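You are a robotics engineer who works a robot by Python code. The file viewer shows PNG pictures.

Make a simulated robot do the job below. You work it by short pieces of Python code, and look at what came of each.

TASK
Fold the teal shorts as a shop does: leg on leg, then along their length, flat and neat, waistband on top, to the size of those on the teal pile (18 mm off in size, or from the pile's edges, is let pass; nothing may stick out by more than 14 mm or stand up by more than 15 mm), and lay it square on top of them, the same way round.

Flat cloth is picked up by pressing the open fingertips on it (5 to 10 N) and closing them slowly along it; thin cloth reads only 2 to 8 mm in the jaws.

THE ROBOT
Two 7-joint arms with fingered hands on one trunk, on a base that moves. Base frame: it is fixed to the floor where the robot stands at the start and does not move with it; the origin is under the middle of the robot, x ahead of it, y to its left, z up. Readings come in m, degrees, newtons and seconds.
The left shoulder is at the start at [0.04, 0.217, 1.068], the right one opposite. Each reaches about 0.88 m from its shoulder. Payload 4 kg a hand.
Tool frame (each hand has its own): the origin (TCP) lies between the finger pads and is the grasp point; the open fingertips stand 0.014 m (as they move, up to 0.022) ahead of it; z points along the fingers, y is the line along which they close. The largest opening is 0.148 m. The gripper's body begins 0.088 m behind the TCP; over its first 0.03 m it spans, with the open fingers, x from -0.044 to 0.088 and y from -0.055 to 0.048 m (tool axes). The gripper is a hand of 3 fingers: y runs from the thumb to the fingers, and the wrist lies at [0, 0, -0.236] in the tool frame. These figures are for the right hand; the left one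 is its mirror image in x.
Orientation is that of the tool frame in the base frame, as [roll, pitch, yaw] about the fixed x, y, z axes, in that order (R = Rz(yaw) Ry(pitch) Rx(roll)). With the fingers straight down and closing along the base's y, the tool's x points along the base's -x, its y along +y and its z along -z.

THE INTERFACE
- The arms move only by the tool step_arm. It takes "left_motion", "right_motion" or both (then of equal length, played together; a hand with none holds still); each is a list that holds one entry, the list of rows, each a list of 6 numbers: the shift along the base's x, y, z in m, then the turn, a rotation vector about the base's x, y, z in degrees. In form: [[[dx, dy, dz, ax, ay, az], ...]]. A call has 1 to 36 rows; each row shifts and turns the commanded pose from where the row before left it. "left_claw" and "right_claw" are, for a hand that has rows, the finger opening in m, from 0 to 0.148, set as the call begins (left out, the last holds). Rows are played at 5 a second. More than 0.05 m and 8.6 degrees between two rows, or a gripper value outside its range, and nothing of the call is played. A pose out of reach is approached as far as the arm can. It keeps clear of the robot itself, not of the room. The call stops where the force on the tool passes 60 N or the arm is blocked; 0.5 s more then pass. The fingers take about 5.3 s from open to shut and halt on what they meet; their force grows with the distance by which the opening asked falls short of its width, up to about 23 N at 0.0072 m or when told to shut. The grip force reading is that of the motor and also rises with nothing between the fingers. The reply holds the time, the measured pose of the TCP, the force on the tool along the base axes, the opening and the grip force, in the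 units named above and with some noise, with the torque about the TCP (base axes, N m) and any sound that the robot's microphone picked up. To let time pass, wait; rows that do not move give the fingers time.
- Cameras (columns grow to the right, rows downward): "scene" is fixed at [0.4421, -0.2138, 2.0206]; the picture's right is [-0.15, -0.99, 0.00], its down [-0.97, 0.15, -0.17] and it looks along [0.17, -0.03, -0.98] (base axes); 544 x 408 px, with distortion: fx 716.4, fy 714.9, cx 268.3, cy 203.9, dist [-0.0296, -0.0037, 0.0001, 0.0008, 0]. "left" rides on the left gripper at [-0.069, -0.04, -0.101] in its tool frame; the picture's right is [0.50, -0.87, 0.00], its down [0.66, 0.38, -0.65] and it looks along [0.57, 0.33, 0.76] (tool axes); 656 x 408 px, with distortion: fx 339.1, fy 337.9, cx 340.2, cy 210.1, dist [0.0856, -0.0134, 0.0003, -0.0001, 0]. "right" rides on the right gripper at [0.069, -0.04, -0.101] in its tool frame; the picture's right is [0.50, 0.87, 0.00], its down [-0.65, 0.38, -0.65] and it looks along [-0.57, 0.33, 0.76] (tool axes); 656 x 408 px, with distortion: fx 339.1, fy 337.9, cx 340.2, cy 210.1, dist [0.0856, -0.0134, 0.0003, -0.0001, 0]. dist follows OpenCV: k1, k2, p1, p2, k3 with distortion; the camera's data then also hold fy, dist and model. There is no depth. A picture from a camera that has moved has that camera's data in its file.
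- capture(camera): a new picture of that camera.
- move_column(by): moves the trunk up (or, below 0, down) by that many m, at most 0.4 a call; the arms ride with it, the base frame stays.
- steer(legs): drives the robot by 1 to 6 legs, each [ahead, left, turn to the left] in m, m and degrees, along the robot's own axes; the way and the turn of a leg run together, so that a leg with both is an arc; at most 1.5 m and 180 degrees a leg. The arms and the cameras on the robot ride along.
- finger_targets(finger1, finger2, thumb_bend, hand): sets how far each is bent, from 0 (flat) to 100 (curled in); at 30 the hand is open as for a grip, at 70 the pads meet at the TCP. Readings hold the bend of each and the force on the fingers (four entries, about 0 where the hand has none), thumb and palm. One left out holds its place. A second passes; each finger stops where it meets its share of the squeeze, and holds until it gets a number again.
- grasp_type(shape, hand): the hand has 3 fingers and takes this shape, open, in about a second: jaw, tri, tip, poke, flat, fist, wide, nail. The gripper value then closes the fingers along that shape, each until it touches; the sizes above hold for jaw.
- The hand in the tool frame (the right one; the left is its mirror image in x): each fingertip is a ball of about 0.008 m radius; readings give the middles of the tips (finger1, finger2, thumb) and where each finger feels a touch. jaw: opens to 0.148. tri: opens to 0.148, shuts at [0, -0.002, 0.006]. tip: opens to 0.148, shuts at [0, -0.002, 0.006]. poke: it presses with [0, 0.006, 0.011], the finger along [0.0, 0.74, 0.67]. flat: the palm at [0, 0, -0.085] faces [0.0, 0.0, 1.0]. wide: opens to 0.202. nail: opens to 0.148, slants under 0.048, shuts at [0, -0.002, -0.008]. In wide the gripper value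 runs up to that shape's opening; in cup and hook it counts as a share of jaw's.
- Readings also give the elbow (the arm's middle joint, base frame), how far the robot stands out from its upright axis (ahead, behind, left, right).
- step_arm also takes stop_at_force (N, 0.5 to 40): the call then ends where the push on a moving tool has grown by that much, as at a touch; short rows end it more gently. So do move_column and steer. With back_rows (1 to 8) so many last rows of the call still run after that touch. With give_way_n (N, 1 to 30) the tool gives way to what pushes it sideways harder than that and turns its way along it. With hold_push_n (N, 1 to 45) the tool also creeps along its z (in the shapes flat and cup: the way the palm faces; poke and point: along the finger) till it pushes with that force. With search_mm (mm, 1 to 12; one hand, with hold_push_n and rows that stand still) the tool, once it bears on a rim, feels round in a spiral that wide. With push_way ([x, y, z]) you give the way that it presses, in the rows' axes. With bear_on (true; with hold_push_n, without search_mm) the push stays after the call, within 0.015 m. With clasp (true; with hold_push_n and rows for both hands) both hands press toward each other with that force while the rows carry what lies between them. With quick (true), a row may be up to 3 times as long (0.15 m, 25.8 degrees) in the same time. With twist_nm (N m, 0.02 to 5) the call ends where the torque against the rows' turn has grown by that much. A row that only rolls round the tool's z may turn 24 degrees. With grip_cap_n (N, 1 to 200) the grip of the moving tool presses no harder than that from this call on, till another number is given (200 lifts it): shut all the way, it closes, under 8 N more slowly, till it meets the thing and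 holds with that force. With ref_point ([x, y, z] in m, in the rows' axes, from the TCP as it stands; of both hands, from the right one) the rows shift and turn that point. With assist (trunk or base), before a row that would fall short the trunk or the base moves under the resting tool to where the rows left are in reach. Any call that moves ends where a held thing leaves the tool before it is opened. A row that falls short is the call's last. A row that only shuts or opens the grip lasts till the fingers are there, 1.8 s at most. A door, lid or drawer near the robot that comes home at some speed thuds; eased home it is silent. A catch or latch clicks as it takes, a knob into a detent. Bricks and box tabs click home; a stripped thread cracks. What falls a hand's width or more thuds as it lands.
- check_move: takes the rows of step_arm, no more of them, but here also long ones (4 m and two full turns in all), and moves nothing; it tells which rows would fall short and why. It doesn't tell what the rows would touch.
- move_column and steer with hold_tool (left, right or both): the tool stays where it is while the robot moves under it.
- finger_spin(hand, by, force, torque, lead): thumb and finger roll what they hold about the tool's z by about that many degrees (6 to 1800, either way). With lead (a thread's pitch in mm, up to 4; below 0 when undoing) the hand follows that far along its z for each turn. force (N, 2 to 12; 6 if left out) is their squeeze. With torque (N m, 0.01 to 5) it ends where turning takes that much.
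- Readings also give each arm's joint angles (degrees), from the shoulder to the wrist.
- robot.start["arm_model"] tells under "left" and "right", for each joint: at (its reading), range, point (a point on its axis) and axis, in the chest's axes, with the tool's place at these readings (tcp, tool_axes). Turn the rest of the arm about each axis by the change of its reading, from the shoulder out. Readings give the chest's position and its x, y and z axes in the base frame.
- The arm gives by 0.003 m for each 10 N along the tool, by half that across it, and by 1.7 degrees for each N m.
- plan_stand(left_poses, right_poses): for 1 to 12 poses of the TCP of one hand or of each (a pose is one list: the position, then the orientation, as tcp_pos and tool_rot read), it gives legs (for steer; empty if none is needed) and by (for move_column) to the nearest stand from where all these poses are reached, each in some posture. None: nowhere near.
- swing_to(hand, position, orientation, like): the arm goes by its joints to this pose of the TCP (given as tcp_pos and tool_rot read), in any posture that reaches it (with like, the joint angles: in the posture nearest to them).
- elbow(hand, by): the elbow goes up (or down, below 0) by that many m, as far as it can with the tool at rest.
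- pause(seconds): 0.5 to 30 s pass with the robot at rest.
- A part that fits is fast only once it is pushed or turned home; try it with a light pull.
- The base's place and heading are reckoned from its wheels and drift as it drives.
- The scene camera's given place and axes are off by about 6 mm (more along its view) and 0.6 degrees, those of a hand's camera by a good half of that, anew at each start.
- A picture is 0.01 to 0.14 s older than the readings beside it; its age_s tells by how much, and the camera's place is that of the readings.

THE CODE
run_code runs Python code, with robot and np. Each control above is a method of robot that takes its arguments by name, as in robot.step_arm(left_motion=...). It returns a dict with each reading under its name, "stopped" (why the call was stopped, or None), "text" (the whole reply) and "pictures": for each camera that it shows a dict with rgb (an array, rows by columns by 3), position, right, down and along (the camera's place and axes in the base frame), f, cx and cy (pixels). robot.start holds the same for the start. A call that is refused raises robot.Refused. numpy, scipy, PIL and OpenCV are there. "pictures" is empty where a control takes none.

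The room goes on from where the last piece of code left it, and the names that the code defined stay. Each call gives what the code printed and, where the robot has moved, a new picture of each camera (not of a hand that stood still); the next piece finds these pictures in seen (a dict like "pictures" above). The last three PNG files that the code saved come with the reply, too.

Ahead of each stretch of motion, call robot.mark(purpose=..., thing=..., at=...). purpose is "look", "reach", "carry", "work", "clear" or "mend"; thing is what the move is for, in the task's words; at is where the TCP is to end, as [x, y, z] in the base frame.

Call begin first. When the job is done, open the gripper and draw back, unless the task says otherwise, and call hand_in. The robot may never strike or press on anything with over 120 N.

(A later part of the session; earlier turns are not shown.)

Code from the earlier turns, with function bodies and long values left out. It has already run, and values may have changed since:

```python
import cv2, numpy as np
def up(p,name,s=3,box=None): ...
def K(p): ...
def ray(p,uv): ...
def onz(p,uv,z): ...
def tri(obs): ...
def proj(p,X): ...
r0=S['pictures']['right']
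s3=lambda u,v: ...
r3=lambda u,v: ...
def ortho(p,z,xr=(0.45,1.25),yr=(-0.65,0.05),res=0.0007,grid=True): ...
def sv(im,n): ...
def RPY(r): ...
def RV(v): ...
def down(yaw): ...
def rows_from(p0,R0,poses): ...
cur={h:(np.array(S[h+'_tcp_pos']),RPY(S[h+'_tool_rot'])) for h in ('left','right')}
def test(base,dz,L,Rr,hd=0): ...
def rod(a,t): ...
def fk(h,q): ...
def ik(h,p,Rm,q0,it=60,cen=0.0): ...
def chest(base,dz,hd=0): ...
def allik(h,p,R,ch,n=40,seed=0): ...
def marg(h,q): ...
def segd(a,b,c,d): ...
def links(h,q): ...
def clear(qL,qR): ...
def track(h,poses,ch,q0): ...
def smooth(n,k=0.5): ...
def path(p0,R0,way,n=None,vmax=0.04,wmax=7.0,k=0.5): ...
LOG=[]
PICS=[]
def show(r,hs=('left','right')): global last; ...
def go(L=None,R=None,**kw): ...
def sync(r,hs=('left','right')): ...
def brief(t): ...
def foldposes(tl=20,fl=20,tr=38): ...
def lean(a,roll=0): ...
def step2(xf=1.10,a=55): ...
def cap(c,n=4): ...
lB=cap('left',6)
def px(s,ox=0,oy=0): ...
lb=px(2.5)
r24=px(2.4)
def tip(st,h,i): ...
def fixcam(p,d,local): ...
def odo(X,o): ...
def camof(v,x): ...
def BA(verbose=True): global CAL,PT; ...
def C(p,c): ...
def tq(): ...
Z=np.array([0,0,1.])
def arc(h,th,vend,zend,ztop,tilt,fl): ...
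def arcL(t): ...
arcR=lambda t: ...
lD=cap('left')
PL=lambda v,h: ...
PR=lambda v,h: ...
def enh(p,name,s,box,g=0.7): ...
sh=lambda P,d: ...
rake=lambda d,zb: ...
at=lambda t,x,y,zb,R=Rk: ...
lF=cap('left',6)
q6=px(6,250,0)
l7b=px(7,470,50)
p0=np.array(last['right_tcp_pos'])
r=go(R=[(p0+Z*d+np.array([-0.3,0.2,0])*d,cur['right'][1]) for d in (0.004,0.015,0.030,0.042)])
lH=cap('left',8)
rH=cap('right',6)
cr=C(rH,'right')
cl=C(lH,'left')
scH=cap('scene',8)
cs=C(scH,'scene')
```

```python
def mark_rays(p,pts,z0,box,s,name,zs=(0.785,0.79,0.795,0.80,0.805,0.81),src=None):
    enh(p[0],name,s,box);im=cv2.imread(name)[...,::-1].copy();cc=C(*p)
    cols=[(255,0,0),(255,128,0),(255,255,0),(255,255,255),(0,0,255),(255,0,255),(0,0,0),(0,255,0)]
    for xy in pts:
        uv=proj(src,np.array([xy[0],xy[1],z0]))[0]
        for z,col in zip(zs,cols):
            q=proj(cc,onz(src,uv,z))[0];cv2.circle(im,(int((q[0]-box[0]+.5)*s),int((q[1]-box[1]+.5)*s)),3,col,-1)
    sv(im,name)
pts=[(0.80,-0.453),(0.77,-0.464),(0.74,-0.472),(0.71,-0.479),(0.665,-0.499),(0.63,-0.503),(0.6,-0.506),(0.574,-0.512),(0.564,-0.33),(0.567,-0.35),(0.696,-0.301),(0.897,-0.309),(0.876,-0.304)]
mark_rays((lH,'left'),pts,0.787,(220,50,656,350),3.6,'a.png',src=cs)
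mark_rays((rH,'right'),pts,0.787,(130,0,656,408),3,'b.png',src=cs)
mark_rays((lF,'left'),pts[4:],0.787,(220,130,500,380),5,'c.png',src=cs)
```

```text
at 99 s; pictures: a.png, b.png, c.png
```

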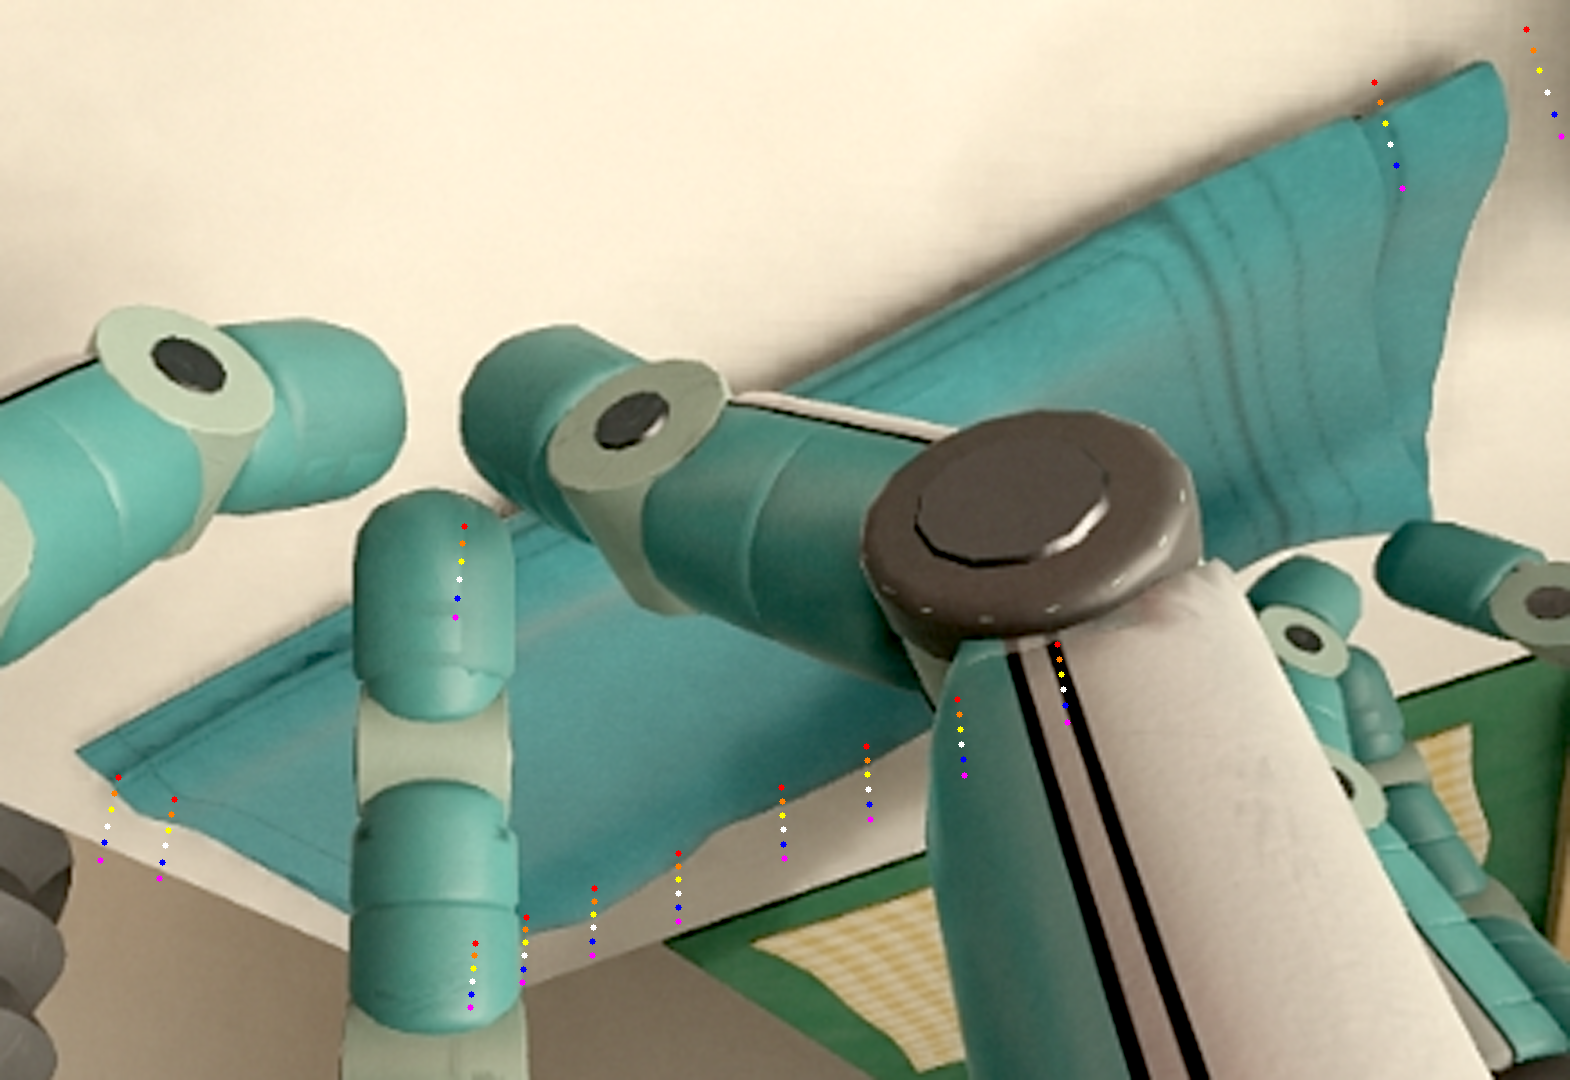

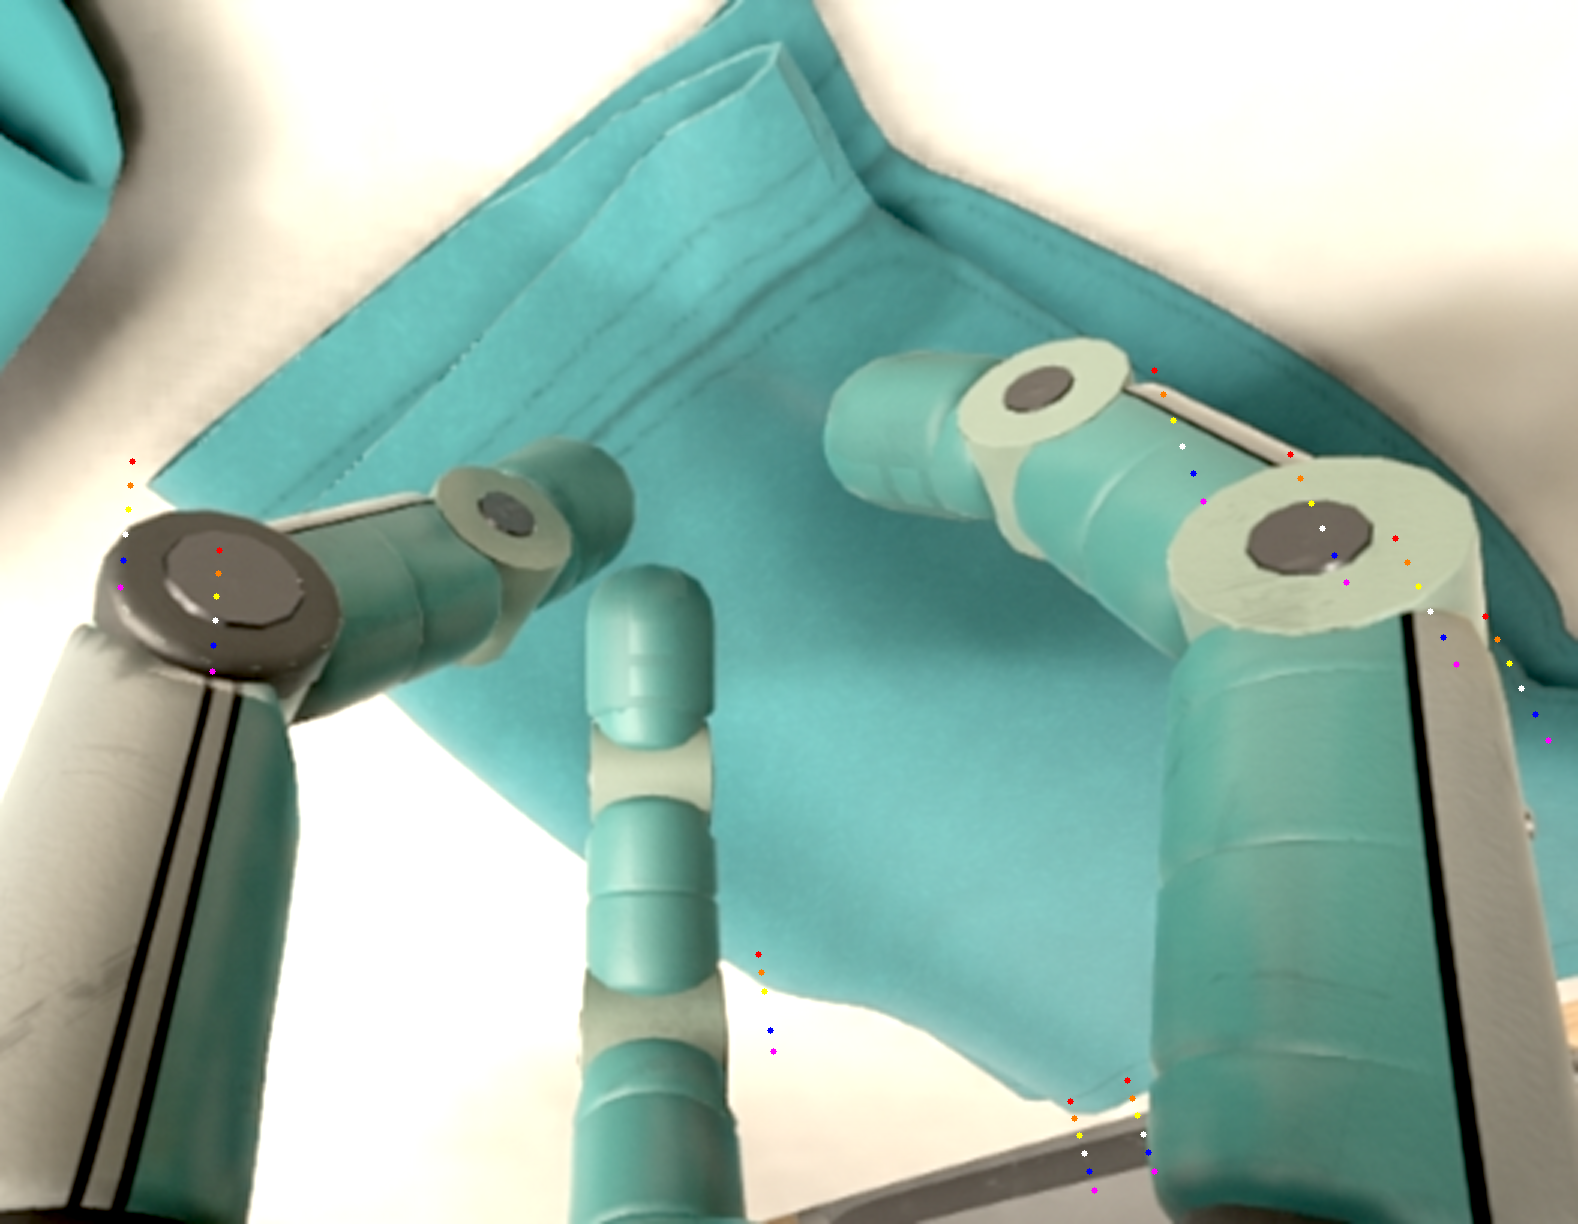

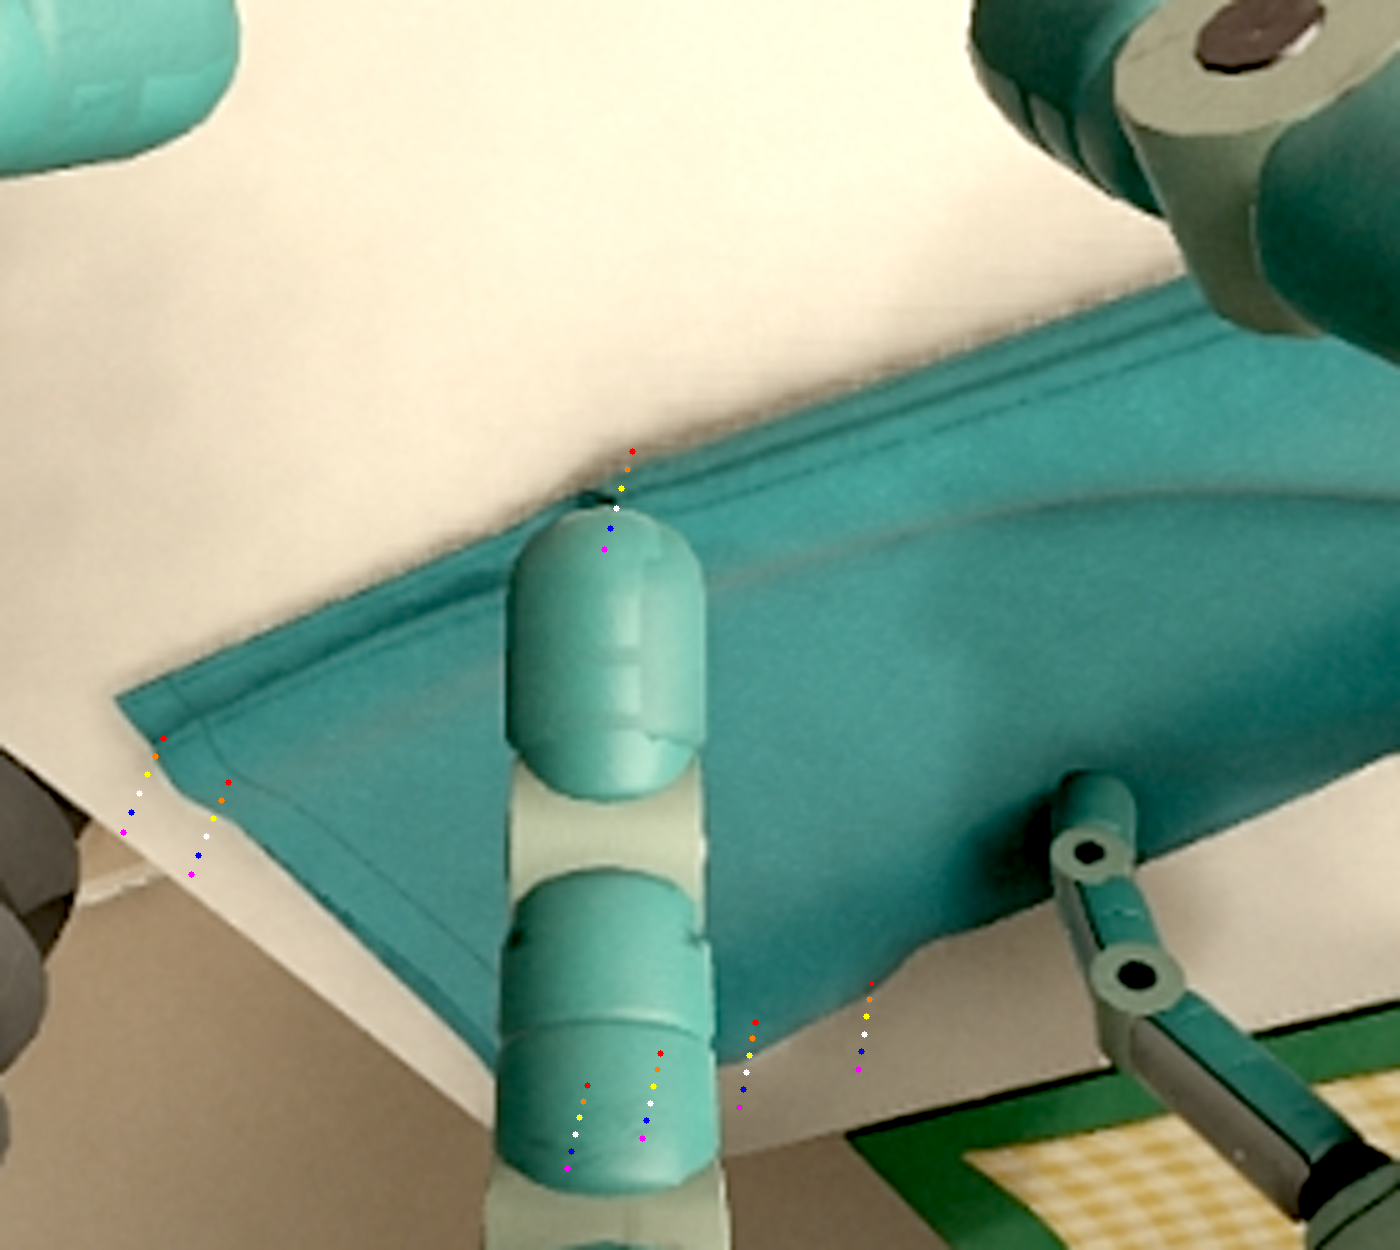

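```python
cb=C(lB,'left');cd=C(lD,'left')
print('far corners',onz(cb,lb(548,990),0.779),onz(cb,lb(1368,575),0.779),onz(cd,r24(730,925),0.779))
print('sill corner',tri([(cb,lb(652,1000)),(cd,r24(995,945))]))
for i,(k,pc_) in enumerate(PICS):
    if 'left' in pc_: print(i,LOG[k]['time_s'],np.round(pc_['left']['position'],3))
cand=[pc_['left'] for k,pc_ in PICS if 'left' in pc_ and abs(LOG[k]['time_s']-41.3)<0.2][0]
enh(cand,'a.png',4,(330,200,656,408),g=0.6);enh(lB,'b.png',4,(200,220,560,408),g=0.6);enh(r0,'c.png',5,(150,290,420,408),g=0.6)
```

```text
far corners [ 1.1985 -0.5639  0.779 ] [1.1697 0.0219 0.779 ] [ 1.2084 -0.5625  0.779 ]
sill corner (array([ 1.1445, -0.4302,  0.852 ]), [0.0011, 0.0011])
Traceback (most recent call last):
  File "code65", line 7, in <module>
    cand=[pc_['left'] for k,pc_ in PICS if 'left' in pc_ and abs(LOG[k]['time_s']-41.3)<0.2][0]
         ~~~~~~~~~~~~~~~~~~~~~~~~~~~~~~~~~~~~~~~~~~~~~~~~~~~~~~~~~~~~~~~~~~~~~~~~~~~~~~~~~~~^^^
IndexError: list index out of range
at 99 s; pictures: none, as the robot has not moved
```

```python
enh(lD,'a.png',4,(330,200,656,408),g=0.6);enh(lB,'b.png',4,(200,220,560,408),g=0.6);enh(r0,'c.png',5,(150,290,420,408),g=0.6)
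print(len(PICS),cb['position'],cd['position'])
```

```text
0 [ 0.7464 -0.1124  1.1026] [ 0.768  -0.3669  0.889 ]
at 99 s; pictures: a.png, b.png, c.png
```

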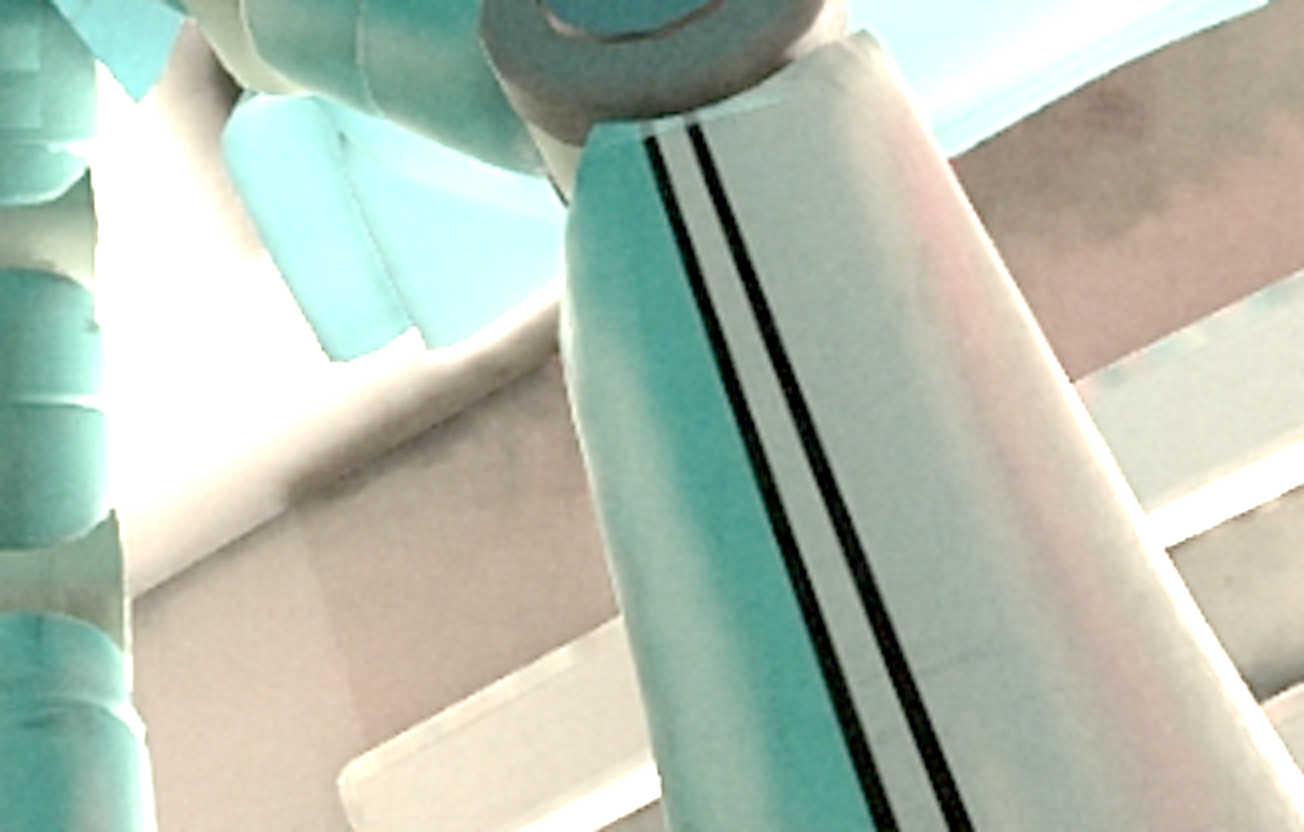

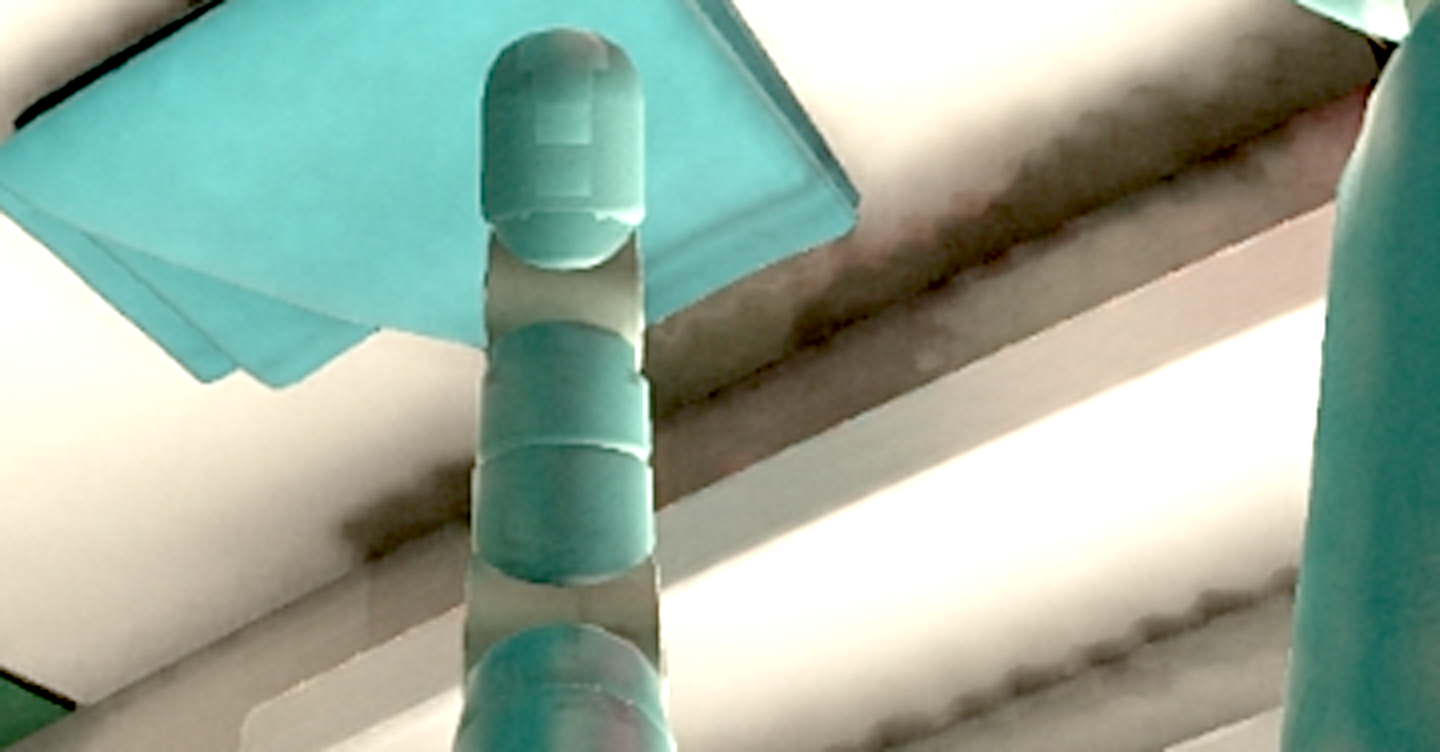

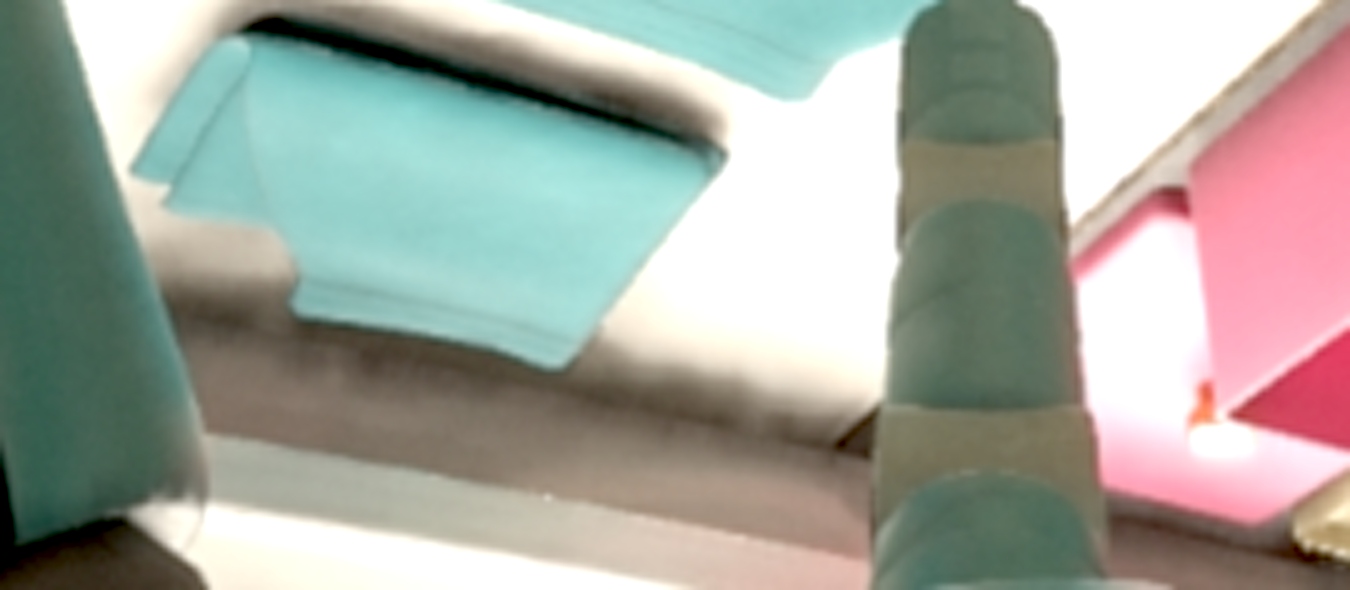

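```python
sync(last)
ga=-2.3;pa=1.5
def hand2(h,tilt,roll,yaw):  # tilt: pointing forward; roll: wrists apart
    s=1 if h=='left' else -1
    return RV([0,0,yaw])*RV([0,-tilt,0])*RV([-s*roll,0,0])*down(-90)
def plan2(roll,tf,xf,yl=-0.332,yr=-0.463,roll2=None):
    out=[];roll2=roll if roll2 is None else roll2
    for h,y in (('left',yl),('right',yr)):
        x=0.705+(y+0.305)*0.04-0.0245;y2=y+0.143;dx=-(y2+0.255)*0.026
        out.append([([x,y,0.84],hand2(h,0,roll,ga)),([x,y,0.80],hand2(h,0,roll,ga)),([x+0.02,y+0.01,0.99],hand2(h,5,roll,ga)),([0.9,y+0.09,1.0],hand2(h,tf*0.6,roll2,0)),([xf+dx,y2,0.995],hand2(h,tf,roll2,pa)),([xf-0.03+dx,y2,0.93],hand2(h,tf,roll2,pa)),([0.935+dx,y2,0.822],hand2(h,tf,roll2,pa)),([0.88+dx,y2,0.85],hand2(h,tf,roll2,pa))])
    return out
for roll,tf,xf,r2 in [(0,60,1.09,0),(2,60,1.09,2),(4,60,1.09,4),(6,60,1.09,6),(4,55,1.09,6),(4,60,1.10,6),(4,65,1.10,6),(4,70,1.11,6),(4,50,1.08,8)]:
    L,R=plan2(roll,tf,xf,roll2=r2)
    print(roll,tf,xf,r2,brief(robot.check_move(left_motion=[rows_from(*cur['left'],L)],right_motion=[rows_from(*cur['right'],R)])['text']))
```

```text
0 60 1.09 0 left hand would fall short: row 7, 8 (row 7: joint 3, 5 at its end (1 is at the shoulder); short by 0.04 m and 1.0 degrees; another posture of the arm reaches the last po | right hand would fall short: row 7, 8 (row 7: joint 3, 5 at its end (1 is at the shoulder); short by 0.012 m and 1.0 degrees; another posture of the arm reaches the last 
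2 60 1.09 2 left hand would fall short: row 7, 8 (row 7: joint 3, 5 at its end (1 is at the shoulder); short by 0.054 m and 0.0 degrees; another posture of the arm reaches the last p | right hand would fall short: row 7, 8 (row 7: joint 3, 5 at its end (1 is at the shoulder); short by 0.022 m and 1.0 degrees; another posture of the arm reaches the last 
4 60 1.09 4 left hand would fall short: row 7, 8 (row 7: joint 3, 5 at its end (1 is at the shoulder); short by 0.069 m and 0.0 degrees; another posture of the arm reaches the last p | right hand would fall short: row 7, 8 (row 7: joint 3, 5 at its end (1 is at the shoulder); short by 0.047 m and 0.0 degrees; another posture of the arm reaches the last 
6 60 1.09 6 left hand would fall short: row 7, 8 (row 7: joint 5 at its end (1 is at the shoulder); short by 0.078 m and 0.0 degrees; another posture of the arm reaches the last pose | right hand would fall short: row 7, 8 (row 7: joint 3, 5 at its end (1 is at the shoulder); short by 0.057 m and 0.0 degrees; another posture of the arm reaches the last 
4 55 1.09 6 left hand would fall short: row 7, 8 (row 7: joint 5 at its end (1 is at the shoulder); short by 0.025 m and 0.0 degrees; another posture of the arm reaches the last pose | right hand would fall short: row 7, 8 (row 7: joint 5 at its end (1 is at the shoulder); short by 0.007 m and 0.0 degrees; another posture of the arm reaches the last pos
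4 60 1.1 6 left hand would fall short: row 7, 8 (row 7: joint 5 at its end (1 is at the shoulder); short by 0.08 m and 0.0 degrees; another posture of the arm reaches the last pose; | right hand would fall short: row 7, 8 (row 7: joint 3, 5 at its end (1 is at the shoulder); short by 0.06 m and 0.0 degrees; another posture of the arm reaches the last p
4 65 1.1 6 left hand would fall short: row 7, 8 (row 7: joint 3, 5 at its end (1 is at the shoulder); short by 0.118 m and 1.0 degrees; another posture of the arm reaches the last p | right hand would fall short: row 7, 8 (row 7: joint 3, 5 at its end (1 is at the shoulder); short by 0.099 m and 1.0 degrees; another posture of the arm reaches the last 
4 70 1.11 6 left hand would fall short: row 7, 8 (row 7: joint 3, 5 at its end (1 is at the shoulder); short by 0.17 m and 1.0 degrees; another posture of the arm reaches the last po | right hand would fall short: row 7, 8 (row 7: joint 3, 5 at its end (1 is at the shoulder); short by 0.158 m and 1.0 degrees; another posture of the arm reaches the last 
4 50 1.08 8 every row is in reach
at 99 s; pictures: scene
```

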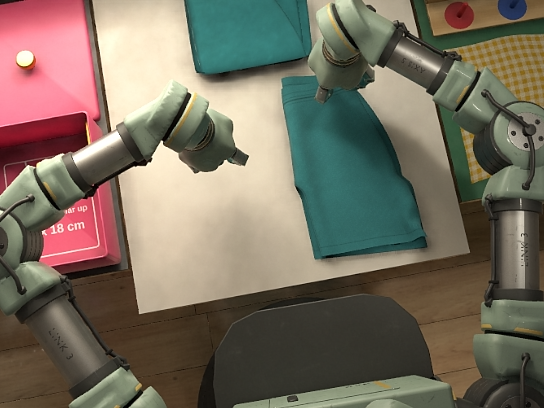

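```python
gl=np.array([0.6795,-0.332,0.83]);gr=np.array([0.674,-0.463,0.83])
Rg={h:RV([0,1.0,0])*hand2(h,0,0,ga) for h in ('left','right')}
n=10
L=path(*cur['left'],[(gl,Rg['left'])],n=n)
R=path(*cur['right'],[([0.77,-0.44,0.85],down(-81)),(gr,Rg['right'])],n=n)
t=robot.check_move(left_motion=[rows_from(*cur['left'],L)],right_motion=[rows_from(*cur['right'],R)])['text'];print(brief(t))
if 'every row' in t:
    robot.mark(purpose='reach',thing='teal shorts, the line of the length fold',at=[0.674,-0.463,0.80])
    r=go(L,R)
    r=robot.finger_targets(finger1=69,finger2=69,thumb_bend=45,hand='right')
    r=robot.finger_targets(finger1=69,finger2=69,thumb_bend=45,hand='left');show(r);tq()
    lI=cap('left');rI=cap('right');scI=cap('scene')
    a=ortho(C(lI,'left'),0.787,xr=(0.53,0.83),yr=(-0.55,-0.27),res=0.0004);b=ortho(C(rI,'right'),0.787,xr=(0.53,0.83),yr=(-0.55,-0.27),res=0.0004);sv(np.hstack([a,b]),'a.png')
```

```text
every row is in reach
t 102.0 stopped None base [0.2554, -0.2845, 0.3] chest [0.2575, -0.2871, 1.0665]
left [0.6801, -0.3321, 0.8294] [178.9, -0.1, -92.3] F [-0.2, 0.6, -1.0] w 0.0078 gf 0.2 bend [67.0, 68.0, 68.0] ff [0.0, 0.1, 0.0, 0.0, 0.1, 0.0]
   tips [[-0.0111, 0.0066, 0.0062], [0.0101, 0.0064, 0.0056], [0.0007, -0.0121, 0.0049]] q [94.5, 6.8, -95.5, 99.0, -117.0, 101.5, 57.6] elb [0.656, -0.053, 1.093]
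right [0.6746, -0.463, 0.8303] [179.1, 0.2, -92.4] F [0.4, -0.2, 0.1] w 0.0255 gf 0.1 bend [56.0, 68.0, 68.0] ff [0.0, 0.0, 0.0, 0.0, 0.0, 0.1]
   tips [[0.0292, 0.0178, 0.0058], [-0.0097, 0.0065, 0.0059], [0.0001, -0.0119, 0.0058]] q [82.9, 42.4, -80.3, 119.9, -132.0, 119.6, 39.1] elb [0.583, -0.725, 1.037]
t 104.5 stopped None base [0.2554, -0.2845, 0.3] chest [0.2575, -0.2873, 1.0665]
left [0.68, -0.3322, 0.8294] [178.9, -0.1, -92.3] F [0.2, 0.7, -0.6] w 0.0448 gf 0.1 bend [69.0, 69.0, 45.0] ff [0.0, 0.1, 0.0, 0.0, 0.0, 0.0]
   tips [[-0.0094, 0.0048, 0.0055], [0.0076, 0.0051, 0.0055], [-0.0007, -0.054, 0.0056]] q [94.5, 6.8, -95.5, 99.0, -117.0, 101.5, 57.6] elb [0.656, -0.053, 1.093]
right [0.6747, -0.4631, 0.8298] [179.1, 0.2, -92.4] F [0.5, -0.2, 0.5] w 0.0448 gf 0.0 bend [69.0, 69.0, 45.0] ff [0.0, 0.0, 0.0, 0.0, 0.0, 0.0]
   tips [[0.0083, 0.0048, 0.0063], [-0.0084, 0.005, 0.0063], [-0.0001, -0.0547, 0.0058]] q [82.9, 42.4, -80.3, 119.9, -132.1, 119.5, 39.1] elb [0.583, -0.725, 1.036]
[[0.2, 0.7, -0.6], [-0.13, 0.06, 0.0], [0.5, -0.2, 0.5], [0.05, 0.07, -0.01]]
at 104 s; pictures: scene, right, left, a.png
```

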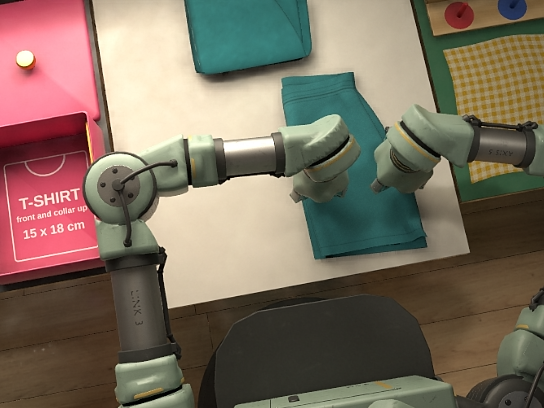

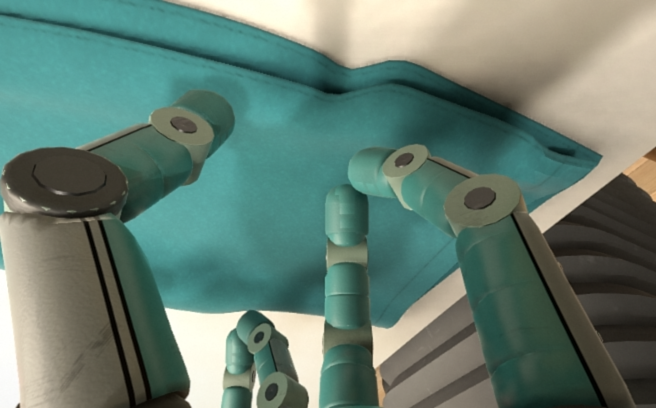

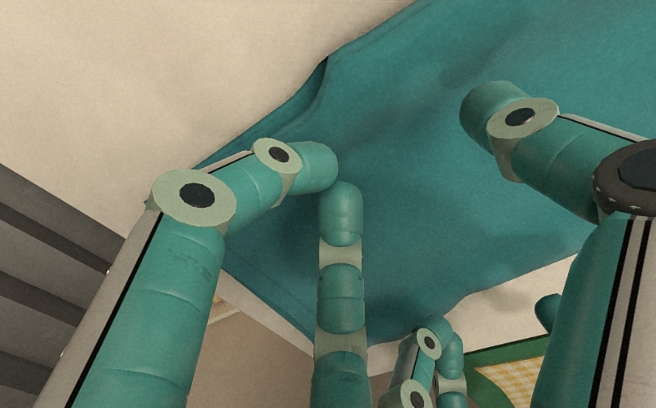

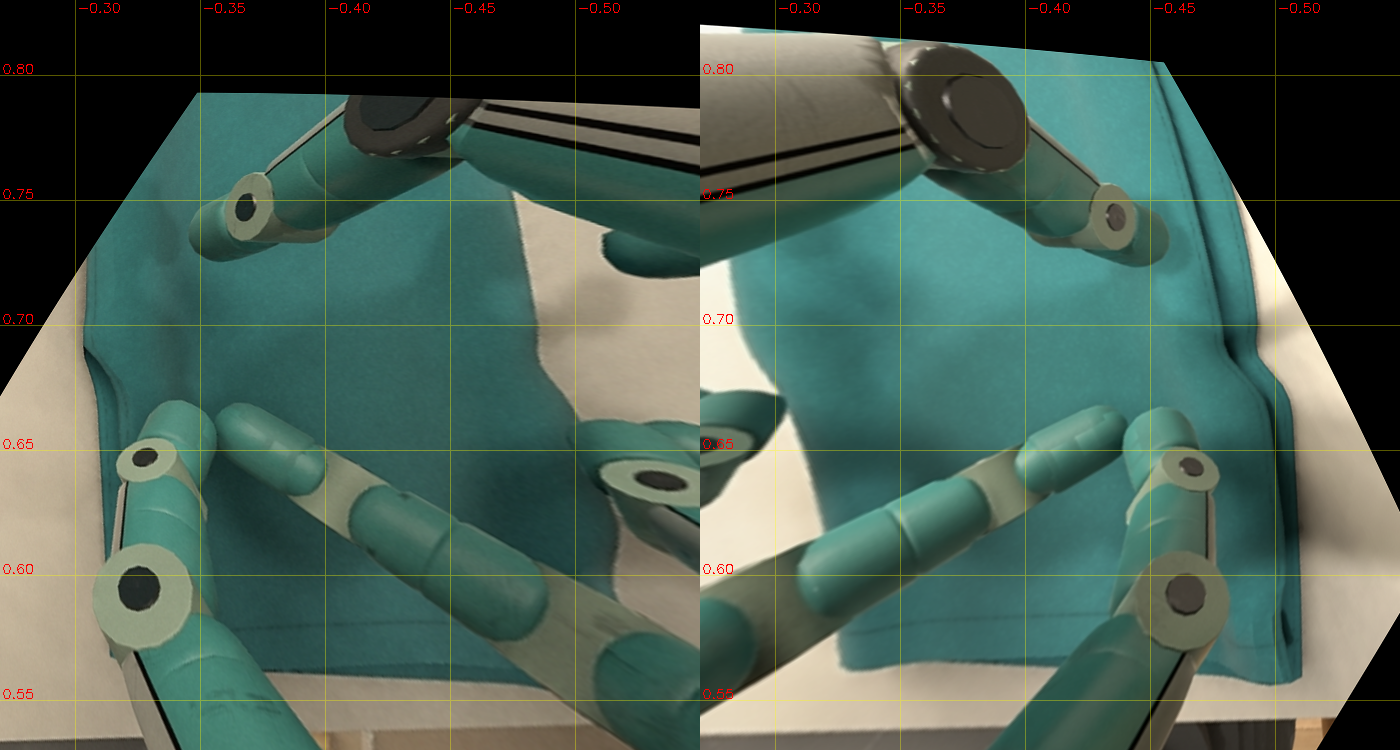

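```python
sync(last)
L=path(*cur['left'],[(np.array([0.680,-0.332,0.804]),cur['left'][1])],n=3);R=path(*cur['right'],[(np.array([0.6745,-0.463,0.804]),cur['right'][1])],n=3)
robot.mark(purpose='reach',thing='teal shorts, the line of the length fold',at=[0.674,-0.463,0.80])
r=go(L,R);tq()
r=go([cur['left']]*7,[cur['right']]*7,hold_push_n=9);tq()
```

```text
t 105.6 stopped None base [0.2554, -0.2845, 0.3] chest [0.2575, -0.2872, 1.0671]
left [0.6795, -0.3321, 0.8045] [178.9, -0.1, -92.3] F [0.3, 0.4, -0.3] w 0.0448 gf 0.1 bend [69.0, 69.0, 45.0] ff [0.0, 0.0, 0.0, 0.0, 0.0, 0.0]
   tips [[-0.0094, 0.0048, 0.0055], [0.0076, 0.0051, 0.0055], [-0.0007, -0.054, 0.0056]] q [91.9, 6.7, -97.0, 98.9, -119.0, 99.6, 58.7] elb [0.657, -0.054, 1.076]
right [0.6743, -0.4628, 0.804] [179.1, 0.1, -92.4] F [-0.1, -0.5, 0.5] w 0.0448 gf 0.1 bend [69.0, 69.0, 45.0] ff [0.0, 0.0, 0.1, 0.0, 0.1, 0.0]
   tips [[0.0083, 0.0048, 0.0063], [-0.0084, 0.005, 0.0063], [-0.0001, -0.0547, 0.0058]] q [79.0, 42.4, -80.5, 119.7, -135.1, 118.0, 39.4] elb [0.581, -0.725, 1.018]
[[0.3, 0.4, -0.3], [-0.07, 0.04, 0.0], [-0.1, -0.5, 0.5], [0.1, -0.02, 0.0]]
t 107.3 stopped None base [0.2554, -0.2845, 0.3] chest [0.2557, -0.2868, 1.0672]
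left [0.6793, -0.3322, 0.7979] [179.2, -0.2, -92.2] F [-1.9, 1.2, 10.0] w 0.0444 gf 0.2 bend [69.0, 69.0, 45.0] ff [0.0, 0.1, 0.1, 0.0, 0.1, 0.0]
   tips [[-0.007, 0.0035, 0.0056], [0.0076, 0.0051, 0.0055], [-0.0007, -0.054, 0.0056]] q [91.2, 6.6, -97.5, 98.7, -119.7, 99.0, 59.0] elb [0.657, -0.055, 1.072]
right [0.6739, -0.463, 0.7982] [179.3, 0.2, -92.4] F [-0.8, -1.4, 8.8] w 0.0444 gf 0.1 bend [70.0, 70.0, 45.0] ff [0.0, 0.0, 0.0, 0.1, 0.0, 0.0]
   tips [[0.0085, 0.0038, 0.0059], [-0.0078, 0.0039, 0.0051], [0.0003, -0.0546, 0.0055]] q [78.2, 42.5, -80.7, 119.6, -135.8, 117.2, 39.6] elb [0.579, -0.725, 1.014]
[[-1.9, 1.2, 10.0], [0.02, -0.31, 0.04], [-0.8, -1.4, 8.8], [0.12, -0.11, 0.01]]
at 107 s; pictures: scene, right, left
```

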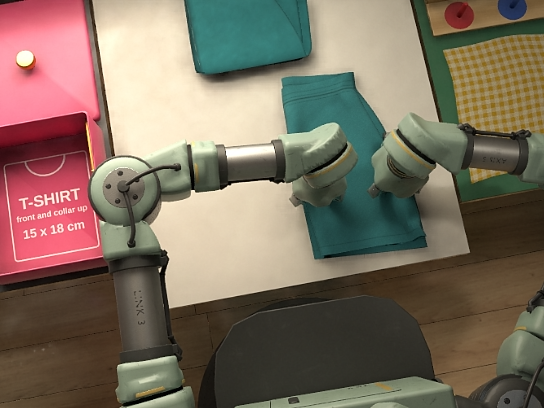

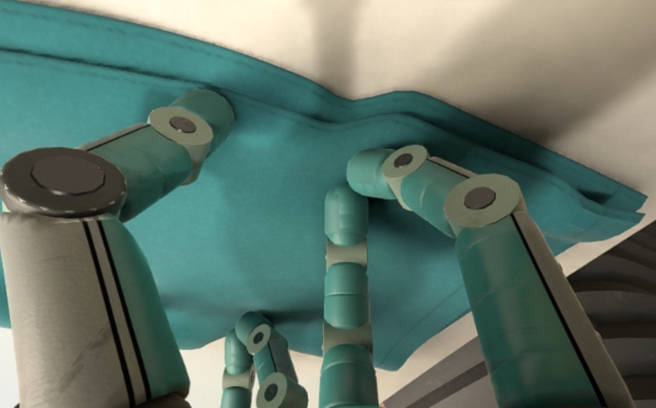

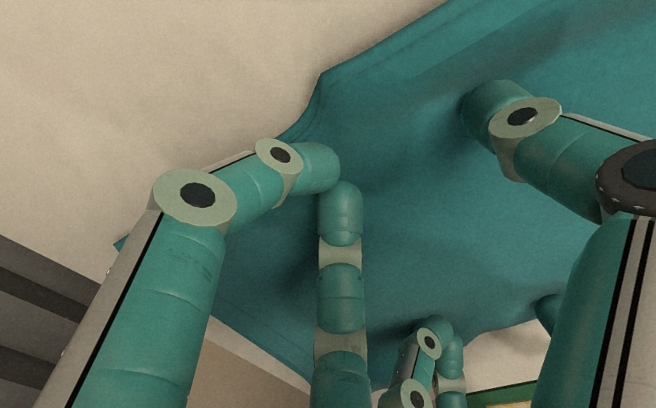

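```python
robot.mark(purpose='work',thing='teal shorts, pinch up the length fold',at=[0.674,-0.463,0.798])
for h,b in [('right',50),('left',54),('right',58)]:
    r=robot.finger_targets(thumb_bend=b,hand=h);show(r,[h]);tq()
enh(cap('left'),'a.png',3,(130,0,656,380));enh(cap('right'),'b.png',3,(0,0,526,380))
```

```text
t 108.2 stopped None base [0.2554, -0.2845, 0.3] chest [0.2558, -0.2869, 1.0672]
right [0.6743, -0.4627, 0.7983] [179.4, 0.2, -92.5] F [-0.1, -1.3, 8.7] w 0.0374 gf 0.0 bend [69.0, 70.0, 49.0] ff [0.0, 0.0, 0.0, 0.0, 0.0, 0.1]
   tips [[0.0083, 0.0047, 0.0054], [-0.0076, 0.0051, 0.0049], [-0.0013, -0.0466, 0.0061]] q [78.2, 42.4, -80.7, 119.6, -135.8, 117.2, 39.6] elb [0.58, -0.725, 1.014]
[[-2.0, 1.2, 9.7], [0.05, -0.31, 0.05], [-0.1, -1.3, 8.7], [0.03, -0.12, 0.02]]
t 109.1 stopped None base [0.2554, -0.2845, 0.3] chest [0.256, -0.287, 1.0672]
left [0.6801, -0.3326, 0.7981] [179.4, -0.2, -92.3] F [0.3, 0.5, 9.2] w 0.0303 gf 0.1 bend [69.0, 69.0, 53.0] ff [0.0, 0.0, 0.1, 0.1, 0.0, 0.0]
   tips [[-0.0075, 0.0048, 0.0057], [0.0076, 0.0051, 0.0055], [-0.0002, -0.0397, 0.0056]] q [91.2, 6.6, -97.5, 98.8, -119.8, 98.9, 59.1] elb [0.657, -0.055, 1.072]
[[0.3, 0.5, 9.2], [0.02, -0.21, 0.01], [-0.5, -1.4, 8.7], [0.06, -0.14, 0.03]]
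t 110.0 stopped None base [0.2554, -0.2845, 0.3] chest [0.2561, -0.2869, 1.0672]
right [0.6746, -0.4624, 0.7984] [179.5, 0.2, -92.4] F [0.5, -1.2, 8.6] w 0.0252 gf 0.1 bend [69.0, 70.0, 56.0] ff [0.0, 0.0, 0.0, 0.0, 0.0, 0.0]
   tips [[0.0083, 0.0047, 0.0054], [-0.0076, 0.0051, 0.0049], [-0.0001, -0.0334, 0.0055]] q [78.3, 42.4, -80.7, 119.6, -135.9, 117.2, 39.7] elb [0.58, -0.725, 1.014]
[[-0.3, 0.4, 9.4], [0.02, -0.26, 0.0], [0.5, -1.2, 8.6], [0.11, -0.13, 0.01]]
at 114 s; pictures: scene, right, left, a.png, b.png
```

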